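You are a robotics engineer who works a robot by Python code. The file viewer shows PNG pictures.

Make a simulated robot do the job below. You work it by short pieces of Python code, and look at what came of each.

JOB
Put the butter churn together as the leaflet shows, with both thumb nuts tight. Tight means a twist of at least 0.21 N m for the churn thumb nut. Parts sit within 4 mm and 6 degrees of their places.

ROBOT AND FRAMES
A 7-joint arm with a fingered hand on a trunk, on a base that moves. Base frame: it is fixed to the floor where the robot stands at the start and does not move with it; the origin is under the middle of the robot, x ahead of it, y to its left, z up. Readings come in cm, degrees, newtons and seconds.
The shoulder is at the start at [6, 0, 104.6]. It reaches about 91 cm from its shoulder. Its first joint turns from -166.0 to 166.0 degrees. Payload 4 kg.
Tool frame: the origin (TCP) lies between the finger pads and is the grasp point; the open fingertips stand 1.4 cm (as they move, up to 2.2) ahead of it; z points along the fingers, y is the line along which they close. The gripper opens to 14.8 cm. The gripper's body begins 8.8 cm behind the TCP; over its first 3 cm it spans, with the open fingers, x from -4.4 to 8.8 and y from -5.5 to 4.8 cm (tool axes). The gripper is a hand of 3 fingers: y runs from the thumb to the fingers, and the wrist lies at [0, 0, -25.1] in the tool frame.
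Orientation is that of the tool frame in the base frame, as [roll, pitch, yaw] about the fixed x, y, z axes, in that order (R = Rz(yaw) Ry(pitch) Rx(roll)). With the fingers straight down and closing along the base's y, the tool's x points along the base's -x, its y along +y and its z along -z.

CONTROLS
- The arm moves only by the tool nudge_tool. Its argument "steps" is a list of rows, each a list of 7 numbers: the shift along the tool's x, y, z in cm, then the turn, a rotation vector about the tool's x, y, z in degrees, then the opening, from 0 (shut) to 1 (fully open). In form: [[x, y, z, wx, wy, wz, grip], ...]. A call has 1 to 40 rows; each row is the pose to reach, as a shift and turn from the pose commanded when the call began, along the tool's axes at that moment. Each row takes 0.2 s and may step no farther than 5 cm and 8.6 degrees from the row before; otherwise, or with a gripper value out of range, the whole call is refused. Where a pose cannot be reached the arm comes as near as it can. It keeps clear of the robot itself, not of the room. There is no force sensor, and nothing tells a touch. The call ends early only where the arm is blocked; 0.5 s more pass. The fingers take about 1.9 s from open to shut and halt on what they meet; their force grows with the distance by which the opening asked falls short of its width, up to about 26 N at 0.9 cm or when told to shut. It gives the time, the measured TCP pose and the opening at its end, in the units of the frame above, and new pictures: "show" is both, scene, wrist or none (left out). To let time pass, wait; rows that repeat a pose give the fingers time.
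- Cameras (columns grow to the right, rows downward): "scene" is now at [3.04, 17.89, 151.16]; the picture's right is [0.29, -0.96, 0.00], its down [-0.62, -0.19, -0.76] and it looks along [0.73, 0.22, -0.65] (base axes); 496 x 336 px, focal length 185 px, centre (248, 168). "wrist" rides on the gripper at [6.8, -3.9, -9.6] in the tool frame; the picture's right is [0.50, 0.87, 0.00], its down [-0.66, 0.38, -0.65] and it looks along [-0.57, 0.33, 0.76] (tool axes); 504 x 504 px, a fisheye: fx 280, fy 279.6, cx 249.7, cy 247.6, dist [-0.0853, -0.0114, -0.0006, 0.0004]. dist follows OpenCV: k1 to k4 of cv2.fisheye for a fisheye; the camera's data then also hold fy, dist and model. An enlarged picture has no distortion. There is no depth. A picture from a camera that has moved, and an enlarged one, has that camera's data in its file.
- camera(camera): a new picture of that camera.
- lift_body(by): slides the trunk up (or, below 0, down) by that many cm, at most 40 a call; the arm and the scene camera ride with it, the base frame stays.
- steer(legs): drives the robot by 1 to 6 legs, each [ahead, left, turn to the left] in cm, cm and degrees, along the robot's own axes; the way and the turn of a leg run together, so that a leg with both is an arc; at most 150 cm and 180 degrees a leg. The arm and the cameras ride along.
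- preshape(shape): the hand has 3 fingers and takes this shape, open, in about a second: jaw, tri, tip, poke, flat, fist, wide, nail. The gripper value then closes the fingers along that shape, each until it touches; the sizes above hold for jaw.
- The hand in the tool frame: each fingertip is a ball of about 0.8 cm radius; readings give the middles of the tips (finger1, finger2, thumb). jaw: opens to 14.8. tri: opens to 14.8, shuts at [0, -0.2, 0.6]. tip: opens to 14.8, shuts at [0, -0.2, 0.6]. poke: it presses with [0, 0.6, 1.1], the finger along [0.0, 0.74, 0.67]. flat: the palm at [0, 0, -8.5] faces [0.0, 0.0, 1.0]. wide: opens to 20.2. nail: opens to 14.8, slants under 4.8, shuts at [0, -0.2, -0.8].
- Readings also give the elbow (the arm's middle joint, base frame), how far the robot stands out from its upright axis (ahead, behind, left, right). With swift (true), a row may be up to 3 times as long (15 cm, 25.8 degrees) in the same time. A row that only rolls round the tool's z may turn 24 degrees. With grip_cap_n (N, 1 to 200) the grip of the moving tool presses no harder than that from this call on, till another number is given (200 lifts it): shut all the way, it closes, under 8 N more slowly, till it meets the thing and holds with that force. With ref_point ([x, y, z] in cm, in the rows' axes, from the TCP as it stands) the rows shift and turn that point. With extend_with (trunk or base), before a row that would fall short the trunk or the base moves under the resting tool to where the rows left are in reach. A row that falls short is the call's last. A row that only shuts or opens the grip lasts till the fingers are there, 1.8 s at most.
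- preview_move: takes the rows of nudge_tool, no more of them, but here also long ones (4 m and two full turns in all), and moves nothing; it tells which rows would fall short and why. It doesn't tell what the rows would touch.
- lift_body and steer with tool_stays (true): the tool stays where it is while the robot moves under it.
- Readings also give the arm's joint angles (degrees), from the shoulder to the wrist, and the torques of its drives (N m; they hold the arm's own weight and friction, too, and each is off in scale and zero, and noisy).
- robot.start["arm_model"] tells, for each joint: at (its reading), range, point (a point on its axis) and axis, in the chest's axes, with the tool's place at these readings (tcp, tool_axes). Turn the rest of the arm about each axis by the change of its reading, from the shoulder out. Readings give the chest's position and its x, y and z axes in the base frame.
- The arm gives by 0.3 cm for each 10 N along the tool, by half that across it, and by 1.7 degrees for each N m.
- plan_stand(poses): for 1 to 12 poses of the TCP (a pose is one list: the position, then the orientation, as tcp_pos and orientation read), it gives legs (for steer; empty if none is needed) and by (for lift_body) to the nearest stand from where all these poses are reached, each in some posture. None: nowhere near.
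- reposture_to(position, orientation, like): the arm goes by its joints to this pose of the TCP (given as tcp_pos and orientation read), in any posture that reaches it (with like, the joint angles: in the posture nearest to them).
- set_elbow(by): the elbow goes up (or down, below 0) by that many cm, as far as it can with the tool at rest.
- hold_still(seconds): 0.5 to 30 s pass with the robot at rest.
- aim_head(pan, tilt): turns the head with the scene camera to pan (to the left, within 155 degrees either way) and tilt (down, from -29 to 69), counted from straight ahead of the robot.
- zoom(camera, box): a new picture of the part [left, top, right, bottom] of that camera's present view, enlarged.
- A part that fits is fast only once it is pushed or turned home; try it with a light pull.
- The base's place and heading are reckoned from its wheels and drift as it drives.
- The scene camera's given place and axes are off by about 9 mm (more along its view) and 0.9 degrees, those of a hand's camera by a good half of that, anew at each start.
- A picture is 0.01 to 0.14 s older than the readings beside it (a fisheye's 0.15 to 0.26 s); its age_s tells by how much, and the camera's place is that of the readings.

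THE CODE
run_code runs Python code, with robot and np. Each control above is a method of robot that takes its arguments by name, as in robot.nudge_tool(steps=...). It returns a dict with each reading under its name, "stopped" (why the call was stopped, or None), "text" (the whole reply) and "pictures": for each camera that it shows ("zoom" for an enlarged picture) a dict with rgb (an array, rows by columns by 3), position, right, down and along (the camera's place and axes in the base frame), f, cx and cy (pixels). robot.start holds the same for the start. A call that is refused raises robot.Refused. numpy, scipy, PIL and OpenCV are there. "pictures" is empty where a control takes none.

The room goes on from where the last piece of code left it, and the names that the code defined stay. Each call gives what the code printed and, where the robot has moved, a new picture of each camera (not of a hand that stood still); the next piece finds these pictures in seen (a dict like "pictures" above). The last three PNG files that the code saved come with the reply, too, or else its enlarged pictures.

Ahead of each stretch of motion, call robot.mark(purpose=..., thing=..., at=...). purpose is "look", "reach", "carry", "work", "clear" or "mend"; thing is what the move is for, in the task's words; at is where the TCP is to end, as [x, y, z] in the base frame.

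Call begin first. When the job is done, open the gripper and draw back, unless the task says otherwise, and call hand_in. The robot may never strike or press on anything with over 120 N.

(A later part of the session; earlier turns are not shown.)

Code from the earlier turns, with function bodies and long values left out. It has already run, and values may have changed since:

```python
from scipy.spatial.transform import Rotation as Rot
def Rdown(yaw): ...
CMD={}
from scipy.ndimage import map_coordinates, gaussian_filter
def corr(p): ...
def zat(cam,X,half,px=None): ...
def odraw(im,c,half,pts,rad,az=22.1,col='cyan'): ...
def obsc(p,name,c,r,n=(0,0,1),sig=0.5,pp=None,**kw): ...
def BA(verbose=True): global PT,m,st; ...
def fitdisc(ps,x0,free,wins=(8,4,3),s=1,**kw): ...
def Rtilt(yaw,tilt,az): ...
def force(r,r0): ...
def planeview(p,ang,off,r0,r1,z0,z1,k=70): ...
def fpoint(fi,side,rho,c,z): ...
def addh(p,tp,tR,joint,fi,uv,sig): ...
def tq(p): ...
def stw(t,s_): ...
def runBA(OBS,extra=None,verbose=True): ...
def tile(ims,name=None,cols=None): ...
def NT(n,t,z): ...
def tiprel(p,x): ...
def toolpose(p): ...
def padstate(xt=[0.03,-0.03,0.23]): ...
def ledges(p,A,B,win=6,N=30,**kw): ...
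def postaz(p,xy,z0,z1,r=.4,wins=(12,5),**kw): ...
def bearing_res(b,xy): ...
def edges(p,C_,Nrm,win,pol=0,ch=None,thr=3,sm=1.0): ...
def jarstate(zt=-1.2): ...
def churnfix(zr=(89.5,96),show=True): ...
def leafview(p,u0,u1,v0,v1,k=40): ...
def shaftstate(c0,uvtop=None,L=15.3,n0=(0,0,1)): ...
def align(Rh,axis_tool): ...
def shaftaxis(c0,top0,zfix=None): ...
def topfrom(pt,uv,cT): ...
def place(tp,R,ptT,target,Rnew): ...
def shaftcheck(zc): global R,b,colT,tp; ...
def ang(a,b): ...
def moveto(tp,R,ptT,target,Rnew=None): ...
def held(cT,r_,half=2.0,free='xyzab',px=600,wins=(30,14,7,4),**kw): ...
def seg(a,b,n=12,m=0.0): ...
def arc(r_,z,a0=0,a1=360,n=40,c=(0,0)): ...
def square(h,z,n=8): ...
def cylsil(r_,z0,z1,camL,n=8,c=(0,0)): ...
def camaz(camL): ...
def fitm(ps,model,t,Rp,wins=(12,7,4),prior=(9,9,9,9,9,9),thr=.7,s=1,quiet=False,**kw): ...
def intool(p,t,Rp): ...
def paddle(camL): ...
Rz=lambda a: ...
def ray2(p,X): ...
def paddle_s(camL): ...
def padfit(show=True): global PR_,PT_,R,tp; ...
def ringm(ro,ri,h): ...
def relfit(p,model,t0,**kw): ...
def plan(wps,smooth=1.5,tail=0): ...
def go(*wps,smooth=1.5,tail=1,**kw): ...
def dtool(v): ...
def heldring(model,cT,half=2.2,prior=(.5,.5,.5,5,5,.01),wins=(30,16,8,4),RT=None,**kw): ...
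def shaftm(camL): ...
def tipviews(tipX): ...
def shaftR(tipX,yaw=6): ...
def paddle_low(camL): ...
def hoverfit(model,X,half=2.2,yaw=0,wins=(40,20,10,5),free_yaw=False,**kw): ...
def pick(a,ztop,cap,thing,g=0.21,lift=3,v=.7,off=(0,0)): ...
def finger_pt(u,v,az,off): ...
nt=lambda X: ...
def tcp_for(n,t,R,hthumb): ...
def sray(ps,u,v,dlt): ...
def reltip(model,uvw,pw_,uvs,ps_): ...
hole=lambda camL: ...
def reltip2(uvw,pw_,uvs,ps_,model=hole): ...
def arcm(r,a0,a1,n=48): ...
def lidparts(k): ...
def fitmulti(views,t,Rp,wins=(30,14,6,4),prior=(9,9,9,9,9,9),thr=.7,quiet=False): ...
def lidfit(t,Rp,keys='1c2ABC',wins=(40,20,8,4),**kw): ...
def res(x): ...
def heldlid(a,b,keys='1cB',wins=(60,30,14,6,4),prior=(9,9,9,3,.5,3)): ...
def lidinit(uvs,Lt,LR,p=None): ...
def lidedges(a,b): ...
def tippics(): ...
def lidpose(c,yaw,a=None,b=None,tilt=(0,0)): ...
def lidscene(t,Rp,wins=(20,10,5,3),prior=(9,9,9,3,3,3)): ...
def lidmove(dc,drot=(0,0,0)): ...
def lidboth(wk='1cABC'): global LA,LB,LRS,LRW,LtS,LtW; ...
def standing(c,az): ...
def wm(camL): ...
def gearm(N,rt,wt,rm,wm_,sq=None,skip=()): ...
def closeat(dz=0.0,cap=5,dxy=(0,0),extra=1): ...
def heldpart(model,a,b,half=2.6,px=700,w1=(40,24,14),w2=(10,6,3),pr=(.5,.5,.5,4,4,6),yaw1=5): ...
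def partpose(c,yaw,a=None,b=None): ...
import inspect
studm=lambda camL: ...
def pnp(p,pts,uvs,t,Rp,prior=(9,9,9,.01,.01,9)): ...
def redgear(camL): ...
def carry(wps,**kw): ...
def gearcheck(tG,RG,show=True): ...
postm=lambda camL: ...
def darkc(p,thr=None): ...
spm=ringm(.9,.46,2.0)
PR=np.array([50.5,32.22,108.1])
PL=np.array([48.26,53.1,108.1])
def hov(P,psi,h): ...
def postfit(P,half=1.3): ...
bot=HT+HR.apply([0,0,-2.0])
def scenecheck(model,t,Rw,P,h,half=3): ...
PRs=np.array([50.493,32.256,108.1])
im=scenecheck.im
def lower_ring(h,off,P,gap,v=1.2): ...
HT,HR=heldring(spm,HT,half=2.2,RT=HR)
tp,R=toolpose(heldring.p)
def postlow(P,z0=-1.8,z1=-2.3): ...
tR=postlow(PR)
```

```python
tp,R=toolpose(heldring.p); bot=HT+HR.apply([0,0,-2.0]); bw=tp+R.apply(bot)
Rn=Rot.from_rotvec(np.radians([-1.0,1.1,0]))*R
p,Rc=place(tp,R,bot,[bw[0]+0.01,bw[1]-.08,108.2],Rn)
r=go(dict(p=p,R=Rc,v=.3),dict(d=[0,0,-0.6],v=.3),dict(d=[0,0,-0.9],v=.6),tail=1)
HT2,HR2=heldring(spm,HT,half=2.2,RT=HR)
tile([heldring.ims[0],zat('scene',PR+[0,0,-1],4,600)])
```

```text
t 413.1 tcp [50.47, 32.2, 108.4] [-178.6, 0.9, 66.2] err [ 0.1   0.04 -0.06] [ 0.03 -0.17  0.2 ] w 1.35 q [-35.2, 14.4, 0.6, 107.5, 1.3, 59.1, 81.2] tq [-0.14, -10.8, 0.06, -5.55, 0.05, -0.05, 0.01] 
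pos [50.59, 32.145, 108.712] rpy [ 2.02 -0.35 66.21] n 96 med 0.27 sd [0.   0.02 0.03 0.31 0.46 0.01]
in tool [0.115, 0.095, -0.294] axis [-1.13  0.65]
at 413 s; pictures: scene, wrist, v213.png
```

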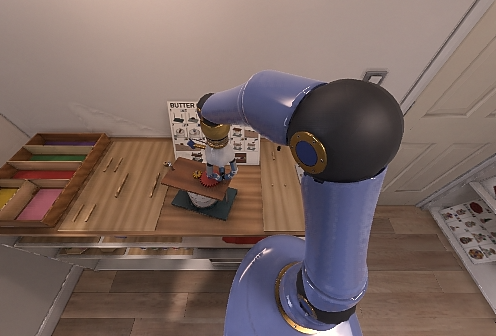

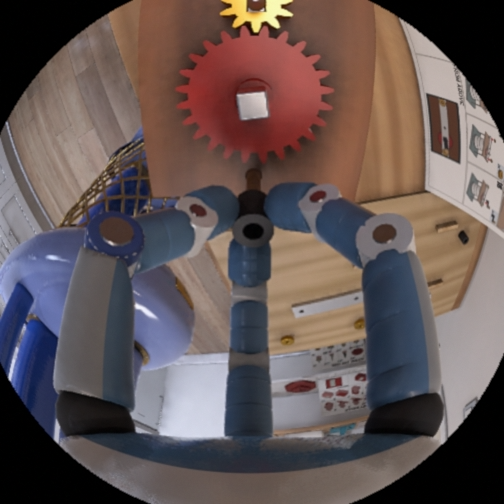

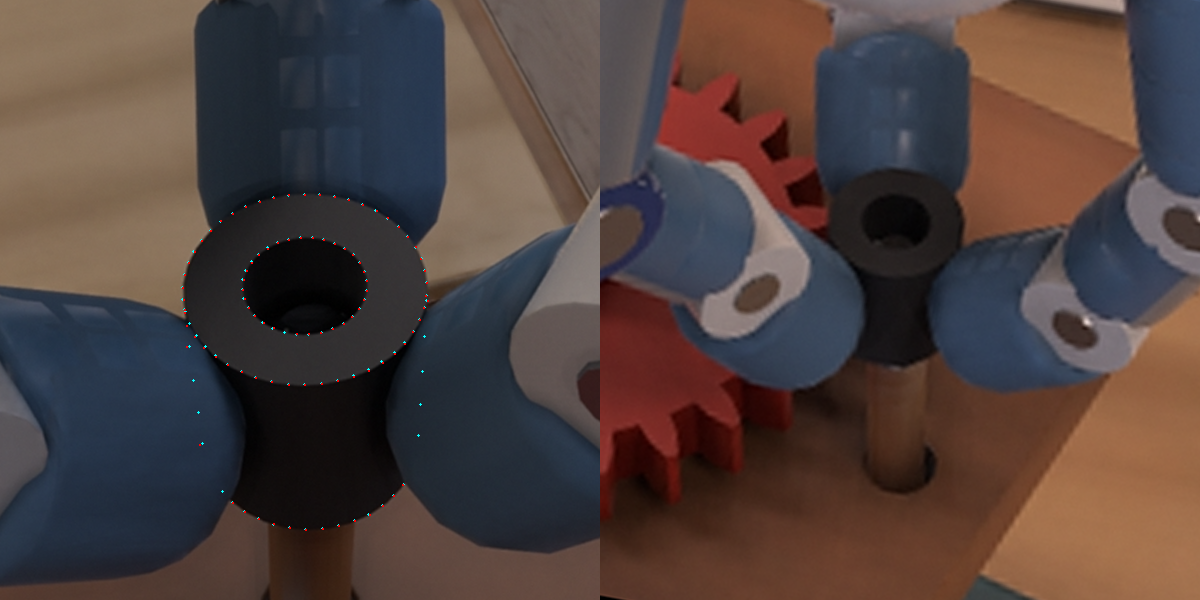

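```python
HT,HR=HT2,HR2
tp,R=toolpose(heldring.p); mid=HT+HR.apply([0,0,-1.0]); mw=tp+R.apply(mid)
p,Rc=place(tp,R,mid,[mw[0]-0.02,mw[1],mw[2]-.5],align(R,HR.apply([0,0,1.])))
r=go(dict(p=p,R=Rc,v=.6),dict(d=[0,0,-1.9],v=.9),tail=1)
robot.mark(purpose='clear',thing='black spacer',at=[50.5,32.2,111.5])
r=go(dict(g=.17,T=4),dict(d=[0,0,2.0],v=1.5))
ps=zat('scene',PR+[0,0,-3],4,600); pw=zat('wrist',PR+[0,0,-3],3,600); tile([ps,pw])
```

```text
t 414.5 tcp [50.26, 32.04, 105.95] [179.3, 1.3, 66.0] err [-0.07 -0.14 -0.11] [-0.06 -0.21  0.05] w 1.36 q [-36.6, 16.1, 0.5, 109.7, -1.0, 55.3, 83.7] tq [0.25, -11.64, -0.02, -5.22, 0.09, -0.04, -0.05] 
t 416.8 tcp [50.26, 32.22, 108.09] [179.4, 1.1, 66.2] err [-0.07  0.04  0.03] [ 0.17 -0.2   0.24] w 2.38 q [-36.7, 14.6, 0.5, 107.7, -1.0, 58.8, 83.8] tq [0.13, -10.54, 0.02, -5.5, -0.01, -0.07, -0.01]
at 417 s; pictures: scene, wrist, v214.png
```

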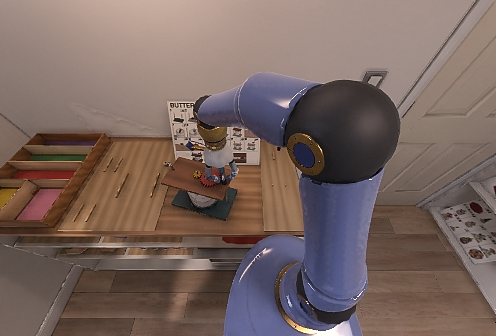

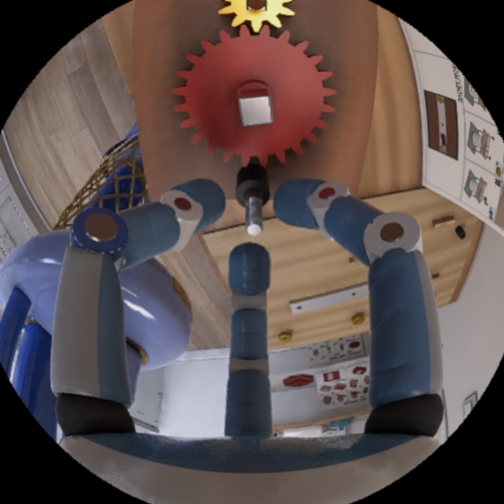

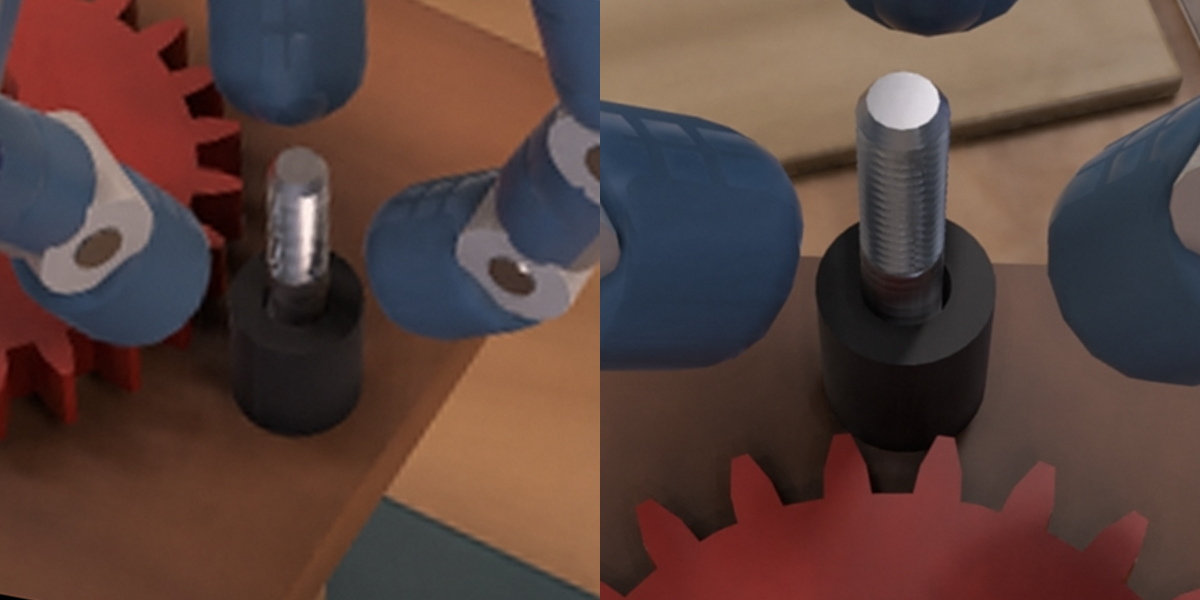

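```python
SP2=np.array([89.65,21.35,89.0])
r=go(dict(d=[0,0,3.5],R=Rdown(66),v=2.5))
robot.mark(purpose='reach',thing='black spacer',at=[89.65,21.35,88.8])
r=carry([dict(p=NT(64,3,112),R=Rdown(88)),dict(p=NT(76,-12,104),R=Rdown(130),g=.2),dict(p=NT(86,-14.5,97),R=Rdown(150)),dict(p=SP2+[0,0,5.0],v=3),dict(p=SP2+[0,0,2.9],v=1.5)])
def autoring(X,half=2.6):
    p=zat('wrist',X,half,600); g=gaussian_filter(p['rgb'].astype(float).mean(2),14); v,u=np.unravel_index(g[100:500,100:500].argmin(),(400,400))
    t,_=pnp(p,[[0,0,0]],[[u+100,v+100]],X,Rz(0),prior=(9,9,.001,.01,.01,.01))
    t,R_=fitm(p,spm,t,Rz(0),wins=(24,12,6,3),prior=(1,1,1,.01,.01,.01)); a,b=intool(p,t,R_); print('in tool',a); autoring.p=p; return a,t
a,t_=autoring(SP2); tile([fitm.ims[0]])
```

```text
t 417.8 tcp [50.18, 32.22, 111.58] [179.7, 0.1, 66.0] err [-0.15  0.04  0.02] [-0.21 -0.23  0.  ] w 2.38 q [-36.3, 11.4, 0.7, 105.5, -0.4, 63.1, 83.3] tq [0.04, -10.04, 0.05, -6.04, 0.01, 0.06, 0.01] 
t 421.5 tcp [89.79, 21.28, 92.02] [180.0, -0.2, 149.7] err [ 0.14 -0.07  0.12] [ 0.1   0.17 -0.3 ] w 2.77 q [1.7, 71.9, 3.9, 34.5, -3.7, 73.8, -37.1] tq [-0.04, -21.21, 0.24, -5.91, 0.01, 0.01, 0.03] 
pnp res 0.00010752762875654298
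pos [90.037, 21.54, 88.908] rpy [ 0. -0. -0.] n 103 med 0.24 sd [0.03 0.   0.05 0.01 0.01 0.01]
in tool [-0.13  0.33  3.17]
at 422 s; pictures: scene, wrist, v215.png
```

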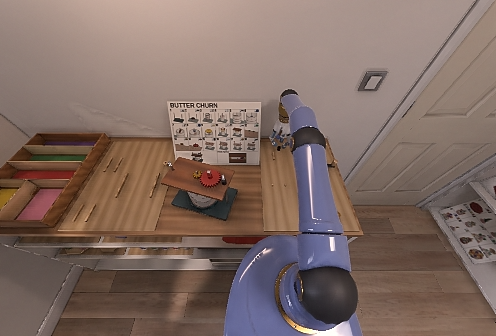

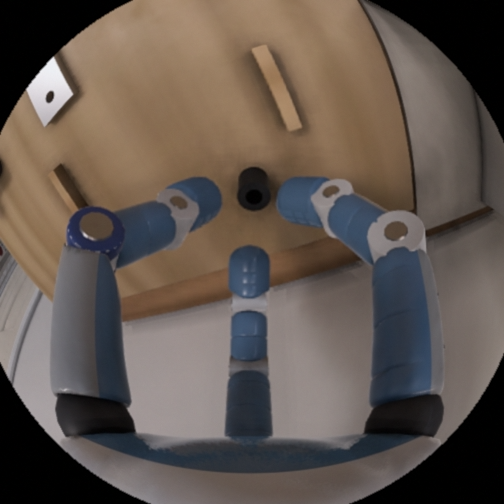

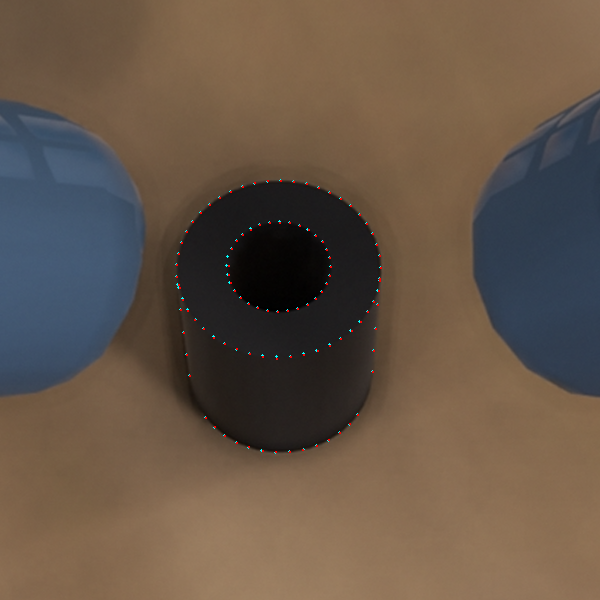

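```python
dxy=CMD['R'].apply([a[0],a[1]+.05,0])
r=go(dict(d=dxy+[0,0,-1.3],v=1.4),dict(d=[0,0,-2.05],g=.18,v=1.2),tail=2)
HT,HR=heldring(spm,np.array([0,0,-0.15]),half=2.2,prior=(.5,.5,.5,.01,.01,.01))
if abs(HT[2]+.2)<.3 and np.hypot(*HT[:2])<.3:
    r=closeat(dz=float(np.clip(HT[2]+.15,0,.3)),cap=4,dxy=(HT[0],HT[1]))
    robot.mark(purpose='carry',thing='black spacer',at=[48.26,53.1,104.9])
    r=go(dict(d=[0,0,2.5],v=1.4),tail=1,grip_cap_n=3)
    HT,HR=heldring(spm,np.array([0.05,0.05,-0.25]),half=2.2)
tile([heldring.p,heldring.ims[0]])
```

```text
t 423.3 tcp [90.06, 21.58, 88.43] [180.0, -0.2, 149.7] err [ 0.1  -0.03 -0.12] [ 0.1   0.17 -0.3 ] w 2.76 q [1.4, 77.1, 3.8, 30.2, -3.8, 72.8, -37.0] tq [0.11, -21.07, 0.21, -6.07, 0.02, -0.01, -0.01] 
pos [90.011, 21.454, 89.04] rpy [ -0.01  -0.08 149.81] n 101 med 0.25 sd [0.02 0.   0.03 0.01 0.01 0.01]
in tool [0.015, -0.156, -0.579] axis [-0.  0.]
at 423 s; pictures: scene, wrist, v216.png
```

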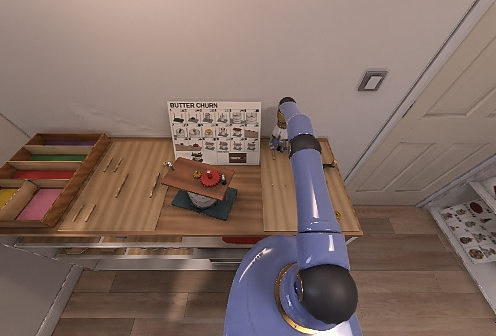

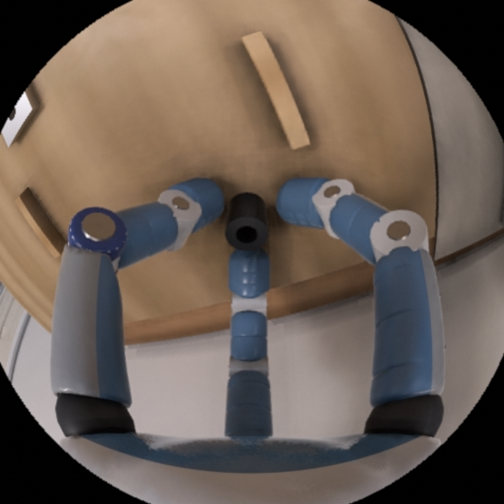

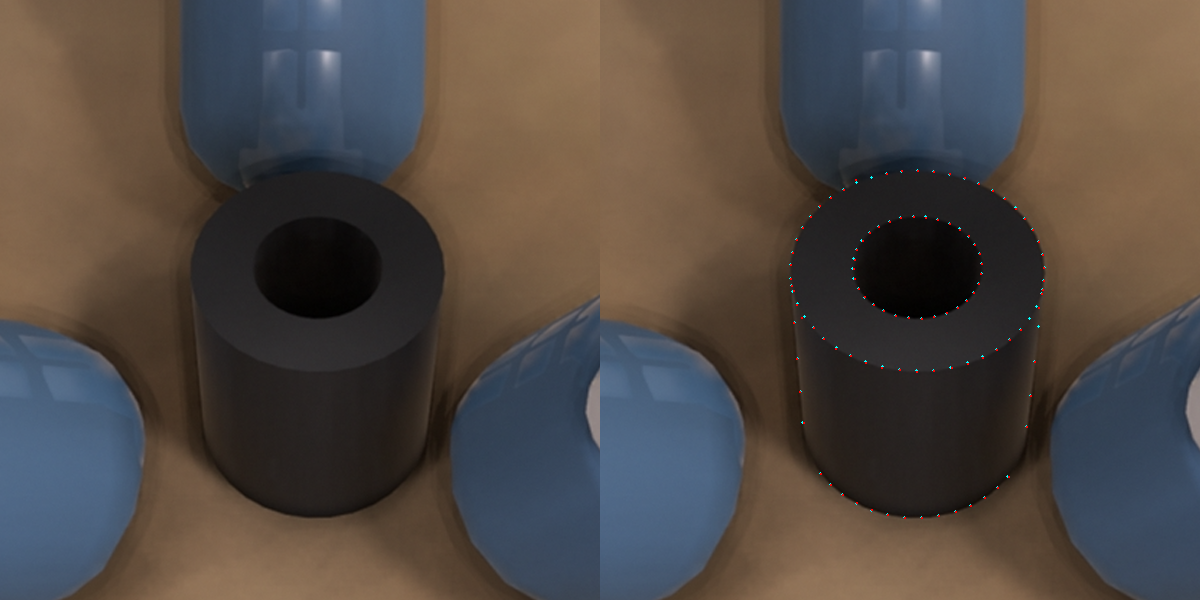

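```python
r=closeat(dz=-0.22,cap=4,dxy=(0.0,-0.15))
robot.mark(purpose='carry',thing='black spacer',at=[48.26,53.1,104.9])
r=go(dict(d=[0,0,2.5],v=1.4),tail=1,grip_cap_n=3)
HT,HR=heldring(spm,np.array([0.05,0.03,-0.35]),half=2.2)
tile([heldring.p,heldring.ims[0]])
```

```text
t 424.6 tcp [89.96, 21.57, 88.64] [179.9, -0.2, 149.7] err [ 0.08  0.09 -0.13] [ 0.19  0.12 -0.3 ] w 1.27 q [1.5, 76.0, 3.8, 32.3, -3.8, 71.8, -37.0] tq [0.08, -20.92, 0.28, -6.14, 0.01, 0.06, -0.01] 
tips [[1.4, 0.86, 0.59], [-1.12, 0.72, 0.58], [-0.01, -1.37, 0.62]]
t 425.7 tcp [89.95, 21.39, 91.3] [179.9, -0.2, 149.7] err [ 0.07 -0.09  0.03] [ 0.19  0.12 -0.3 ] w 1.3 q [1.6, 73.8, 3.9, 32.1, -3.8, 74.1, -37.1] tq [0.04, -20.69, 0.27, -6.18, 0.01, 0.11, -0.02] 
pos [90.082, 21.47, 91.734] rpy [ -0.43  -0.36 149.77] n 94 med 0.24 sd [0.02 0.   0.03 0.44 0.31 0.01]
in tool [0.009, 0.112, -0.463] axis [-0.33 -0.36]
at 426 s; pictures: scene, wrist, v217.png
```

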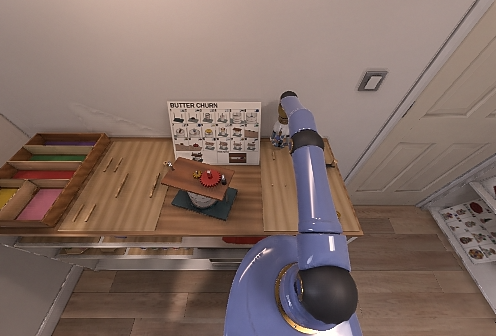

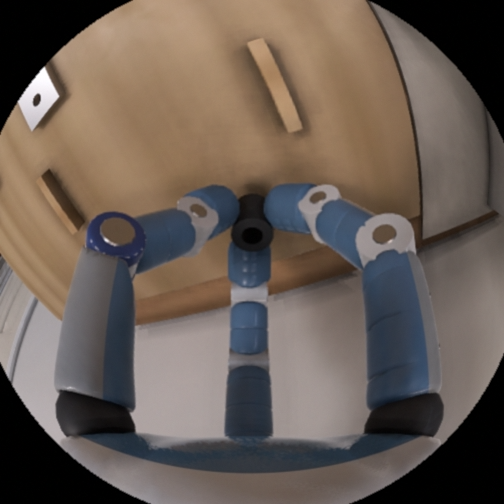

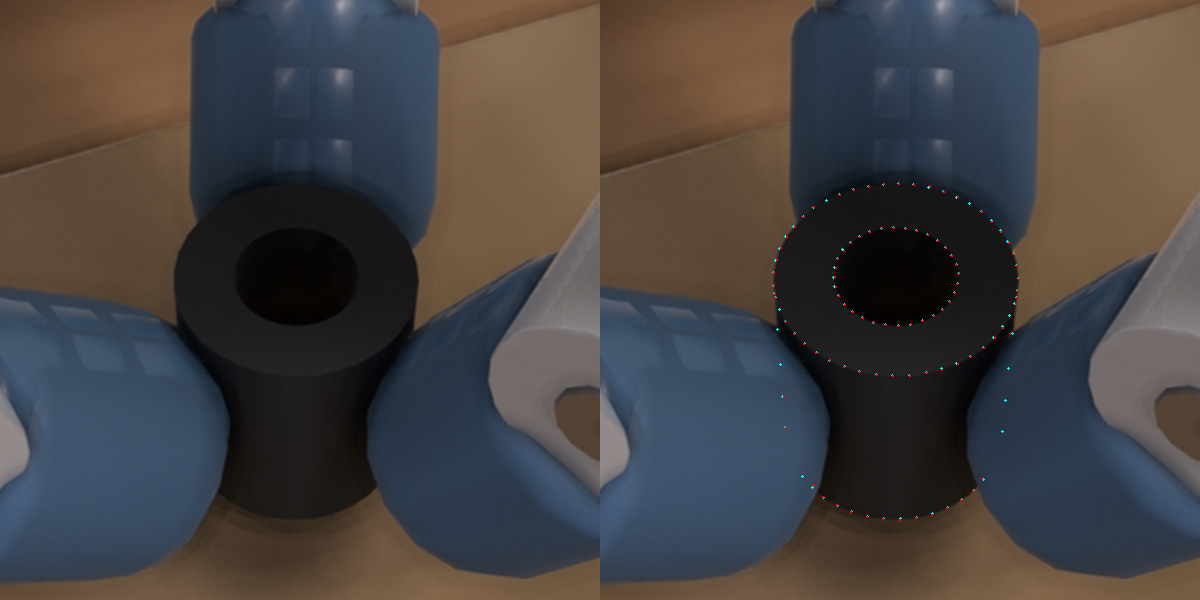

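```python
PLs=np.array([48.26,53.14,108.1])
r=carry([dict(p=NT(89,-14,95),v=3),dict(p=NT(77,-11,104),R=Rdown(135)),dict(p=NT(67,4,112),R=Rdown(112)),dict(p=NT(65,22,113),R=Rdown(94)),dict(p=hov(PL,88,2.8),R=Rdown(88),v=3),dict(p=hov(PL,88,2.1),v=1)])
HT,HR=heldring(spm,HT,half=2.2,RT=HR); tL=postfit(PL)
tp,R=toolpose(heldring.p); bot=HT+HR.apply([0,0,-2.0]); dw=tp+R.apply(bot)-tL; print('bottom-post',dw)
ps2=zat('scene',PLs+[0,0,-.5],1.5,400)
tLs,_=fitm(ps2,postm,PLs,Rz(0),wins=(24,10,4),prior=(1,1,.01,.01,.01,.01)); im4=fitm.ims[0]
ds=scenecheck(spm,tp+R.apply(HT),R*HR,tLs,2.0)
tile([heldring.ims[0],postfit.im,scenecheck.im,im4])
```

```text
t 430.4 tcp [48.2, 53.05, 111.89] [179.9, -0.2, 87.9] err [ 0.07 -0.03  0.15] [ 0.2  -0.11 -0.1 ] w 1.29 q [-47.9, 44.6, 2.5, 52.2, -1.9, 83.0, 74.3] tq [-0.14, -17.58, -0.07, -6.57, -0.05, 0.14, 0.02] 
pos [48.353, 52.989, 112.278] rpy [-0.49 -0.79 87.85] n 94 med 0.28 sd [0.01 0.02 0.03 0.36 0.47 0.01]
in tool [0.016, 0.138, -0.489] axis [-0.72 -0.39]
pos [48.304, 53.161, 108.1] rpy [ 0. -0. -0.] n 34 med 1.01 sd [0.01 0.01 0.01 0.01 0.01 0.01]
bottom-post [ 0.07 -0.15  2.18]
pos [48.248, 53.131, 108.1] rpy [-0.  0.  0.] n 27 med 0.56 sd [0.01 0.01 0.01 0.01 0.01 0.01]
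scene: bottom-post [0.093, 0.055, 2.178]
at 430 s; pictures: scene, wrist, v218.png
```

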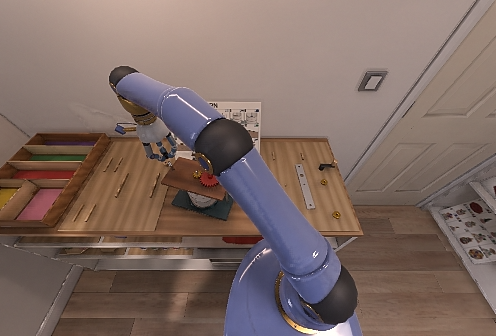

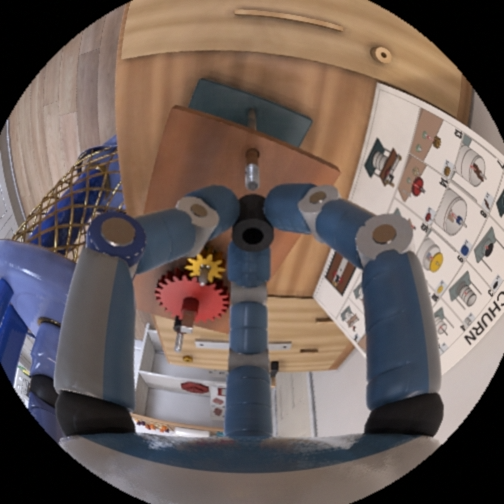

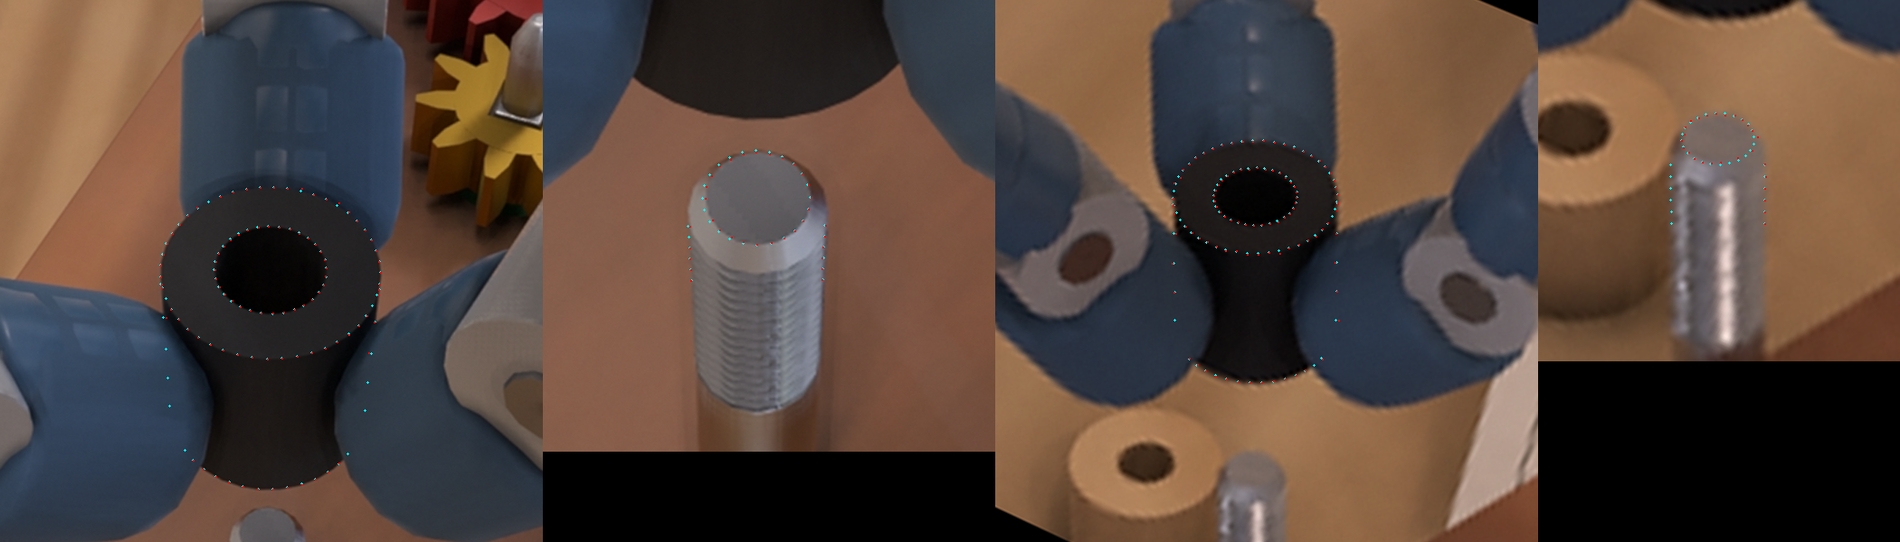

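```python
r=lower_ring(2.0,(.04,-.06),PL,.3)
HT,HR=heldring(spm,HT,half=2.2,RT=HR); tp,R=toolpose(heldring.p)
ds=scenecheck(spm,tp+R.apply(HT),R*HR,tLs,2.0)
pp=zat('wrist',PL+[0,0,-1],2.0,600)
tile([heldring.ims[0],pp,scenecheck.im])
```

```text
t 431.4 tcp [48.08, 53.14, 110.08] [-179.6, 0.6, 87.8] err [-0.03 -0.02  0.22] [ 0.18 -0.1  -0.2 ] w 1.29 q [-47.7, 46.1, 2.6, 52.7, -1.6, 82.0, 74.1] tq [0.12, -18.22, 0.27, -5.84, 0.06, -0.07, 0.0] 
pos [48.354, 53.096, 110.532] rpy [ 0.03 -0.08 87.79] n 91 med 0.25 sd [0.01 0.02 0.03 0.39 0.48 0.01]
in tool [0.011, 0.138, -0.479] axis [-0.76 -0.36]
scene: bottom-post [0.087, 0.051, 0.432]
at 431 s; pictures: scene, wrist, v219.png
```

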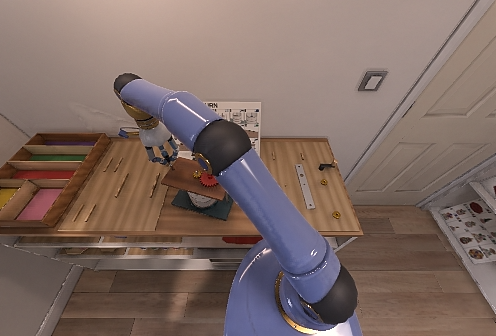

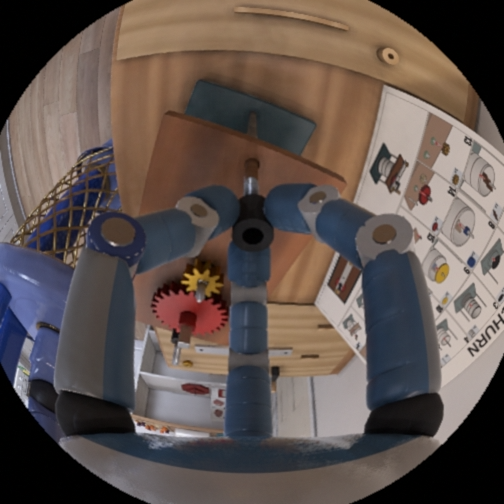

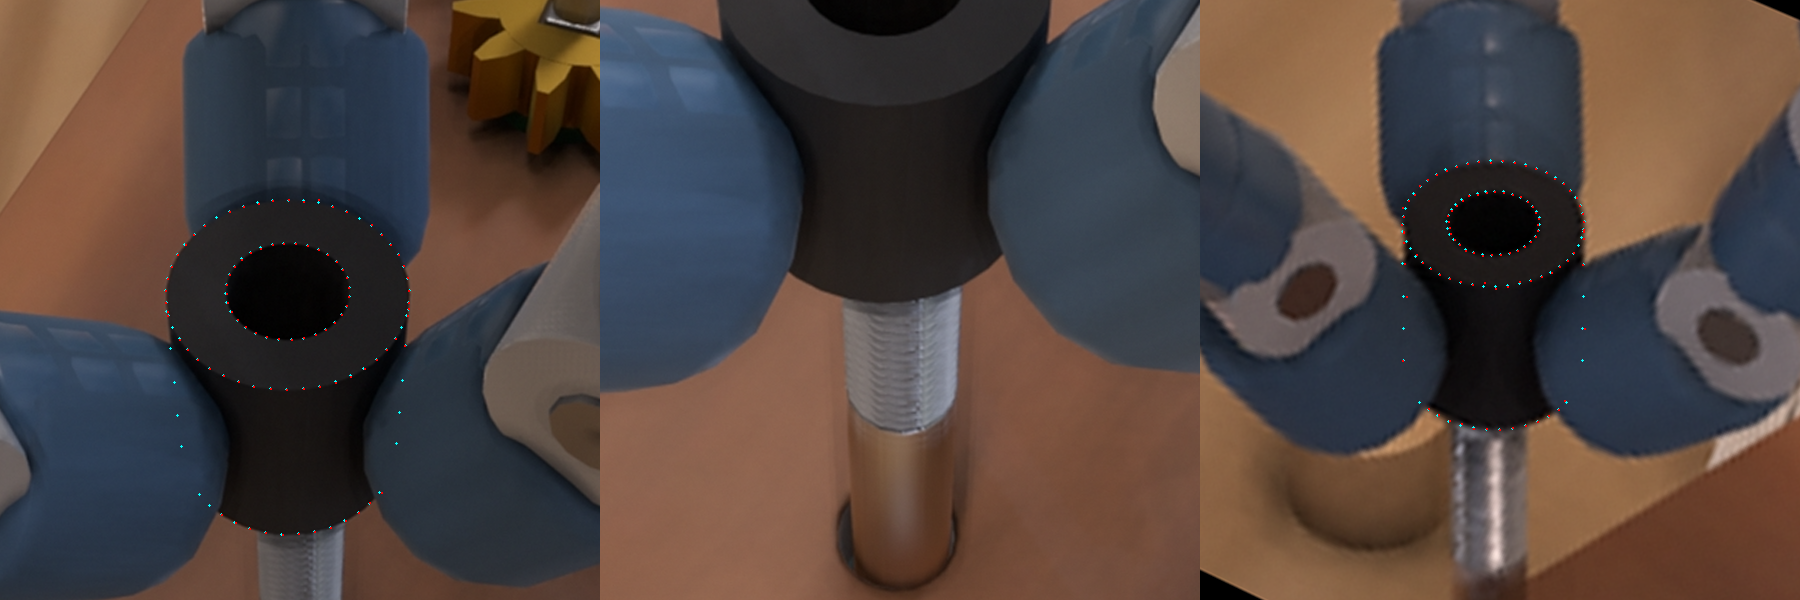

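```python
r=go(dict(d=[-.06,-.01,-0.25],v=.3),dict(d=[0,0,-0.6],v=.4),dict(d=[0,0,-0.8],v=.7),tail=1)
HT2,HR2=heldring(spm,HT,half=2.2,RT=HR)
if np.linalg.norm(HT2-HT)<.12:
    r=go(dict(d=[0,0,-2.9],v=1.3),dict(d=[0,0,-.62],v=.5),tail=1)
    HT2,HR2=heldring(spm,HT2,half=2.2,RT=HR2)
tile([heldring.ims[0],zat('scene',PL+[0,0,-3],4,600)])
```

```text
t 433.1 tcp [48.01, 53.09, 108.16] [-179.6, 0.6, 87.8] err [-0.04 -0.06 -0.05] [ 0.18 -0.1  -0.2 ] w 1.29 q [-47.7, 46.3, 2.6, 55.6, -1.6, 78.8, 74.2] tq [-0.12, -17.95, 0.2, -6.3, 0.05, 0.08, 0.01] 
pos [48.316, 52.973, 108.592] rpy [ 0.13 -0.12 87.81] n 89 med 0.26 sd [0.01 0.02 0.03 0.36 0.46 0.01]
in tool [0.018, 0.138, -0.491] axis [-0.74 -0.33]
t 434.3 tcp [48.02, 53.09, 104.68] [-179.6, 0.6, 87.8] err [-0.03 -0.06 -0.01] [ 0.18 -0.1  -0.2 ] w 1.3 q [-47.8, 47.4, 2.5, 59.9, -1.6, 73.5, 74.3] tq [0.09, -18.57, 0.45, -5.89, 0.15, -0.11, -0.03] 
pos [48.196, 53.048, 105.47] rpy [-0.08 -0.05 87.87] n 92 med 0.25 sd [0.01 0.02 0.03 0.38 0.44 0.01]
in tool [0.032, 0.191, -0.837] axis [-0.7  -0.56]
at 434 s; pictures: scene, wrist, v220.png
```

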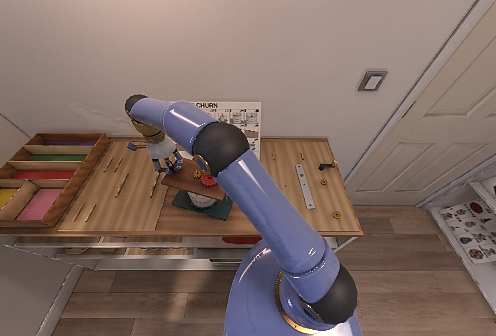

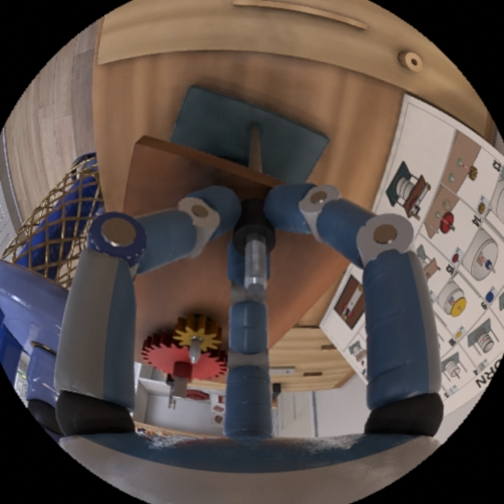

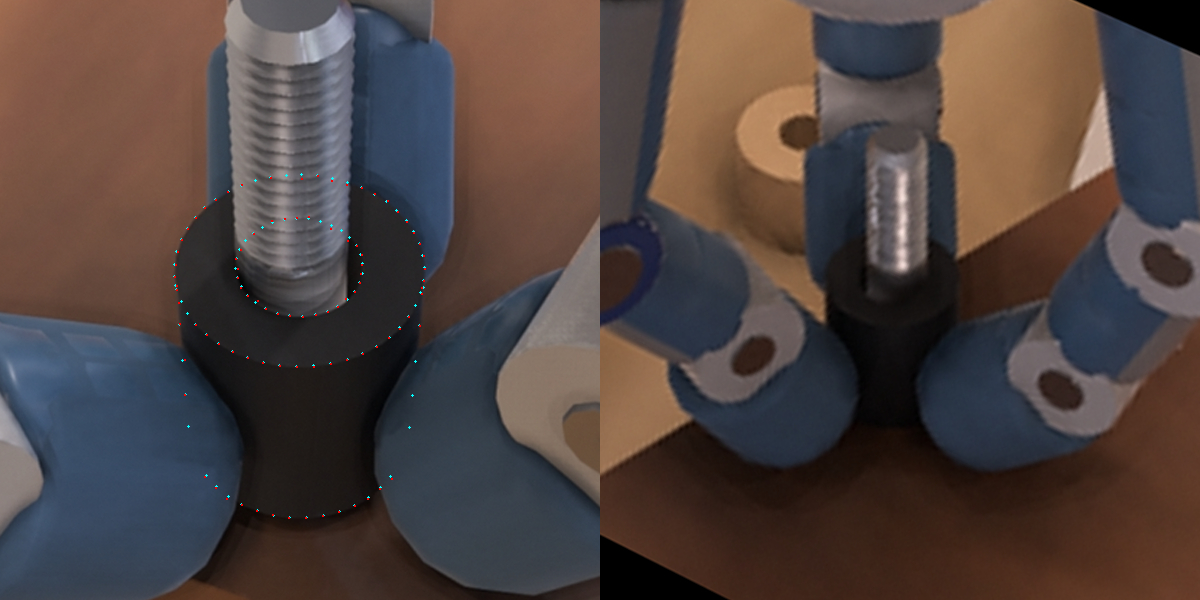

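```python
robot.mark(purpose='clear',thing='black spacer',at=[48.2,53.1,111.5])
r=go(dict(d=[0,0,.1],g=.18,T=4),dict(d=[0,0,3.0],v=1.5),tail=1)
pw=zat('wrist',PL+[0,0,-3.5],2.6,600)
t1,R1=fitm(pw,spm,[48.25,53.05,105.2],Rz(0),wins=(30,16,8,4),prior=(1,1,1,.01,.01,.01)); im=fitm.ims[0]
ps=zat('scene',PL+[0,0,-3],4,600); 
t2,R2=fitm(ps,spm,[48.25,53.13,105.2],Rz(0),wins=(16,8,4),prior=(.03,.03,1,.01,.01,.01),thr=.25); im2=fitm.ims[0]
tile([im,im2,ps])
```

```text
t 436.9 tcp [47.98, 53.05, 107.9] [-179.6, 0.6, 87.8] err [-0.07 -0.1   0.11] [ 0.18 -0.1  -0.2 ] w 2.57 q [-47.8, 46.3, 2.5, 56.2, -1.5, 78.2, 74.2] tq [-0.18, -17.86, 0.15, -6.14, 0.03, 0.07, 0.02] 
pos [48.29, 53.321, 105.107] rpy [-0. -0.  0.] n 94 med 0.23 sd [0.01 0.02 0.05 0.01 0.01 0.01]
pos [48.242, 53.138, 105.249] rpy [ 0. -0.  0.] n 89 med 0.79 sd [0.02 0.03 0.03 0.01 0.01 0.01]
at 437 s; pictures: scene, wrist, v221.png
```

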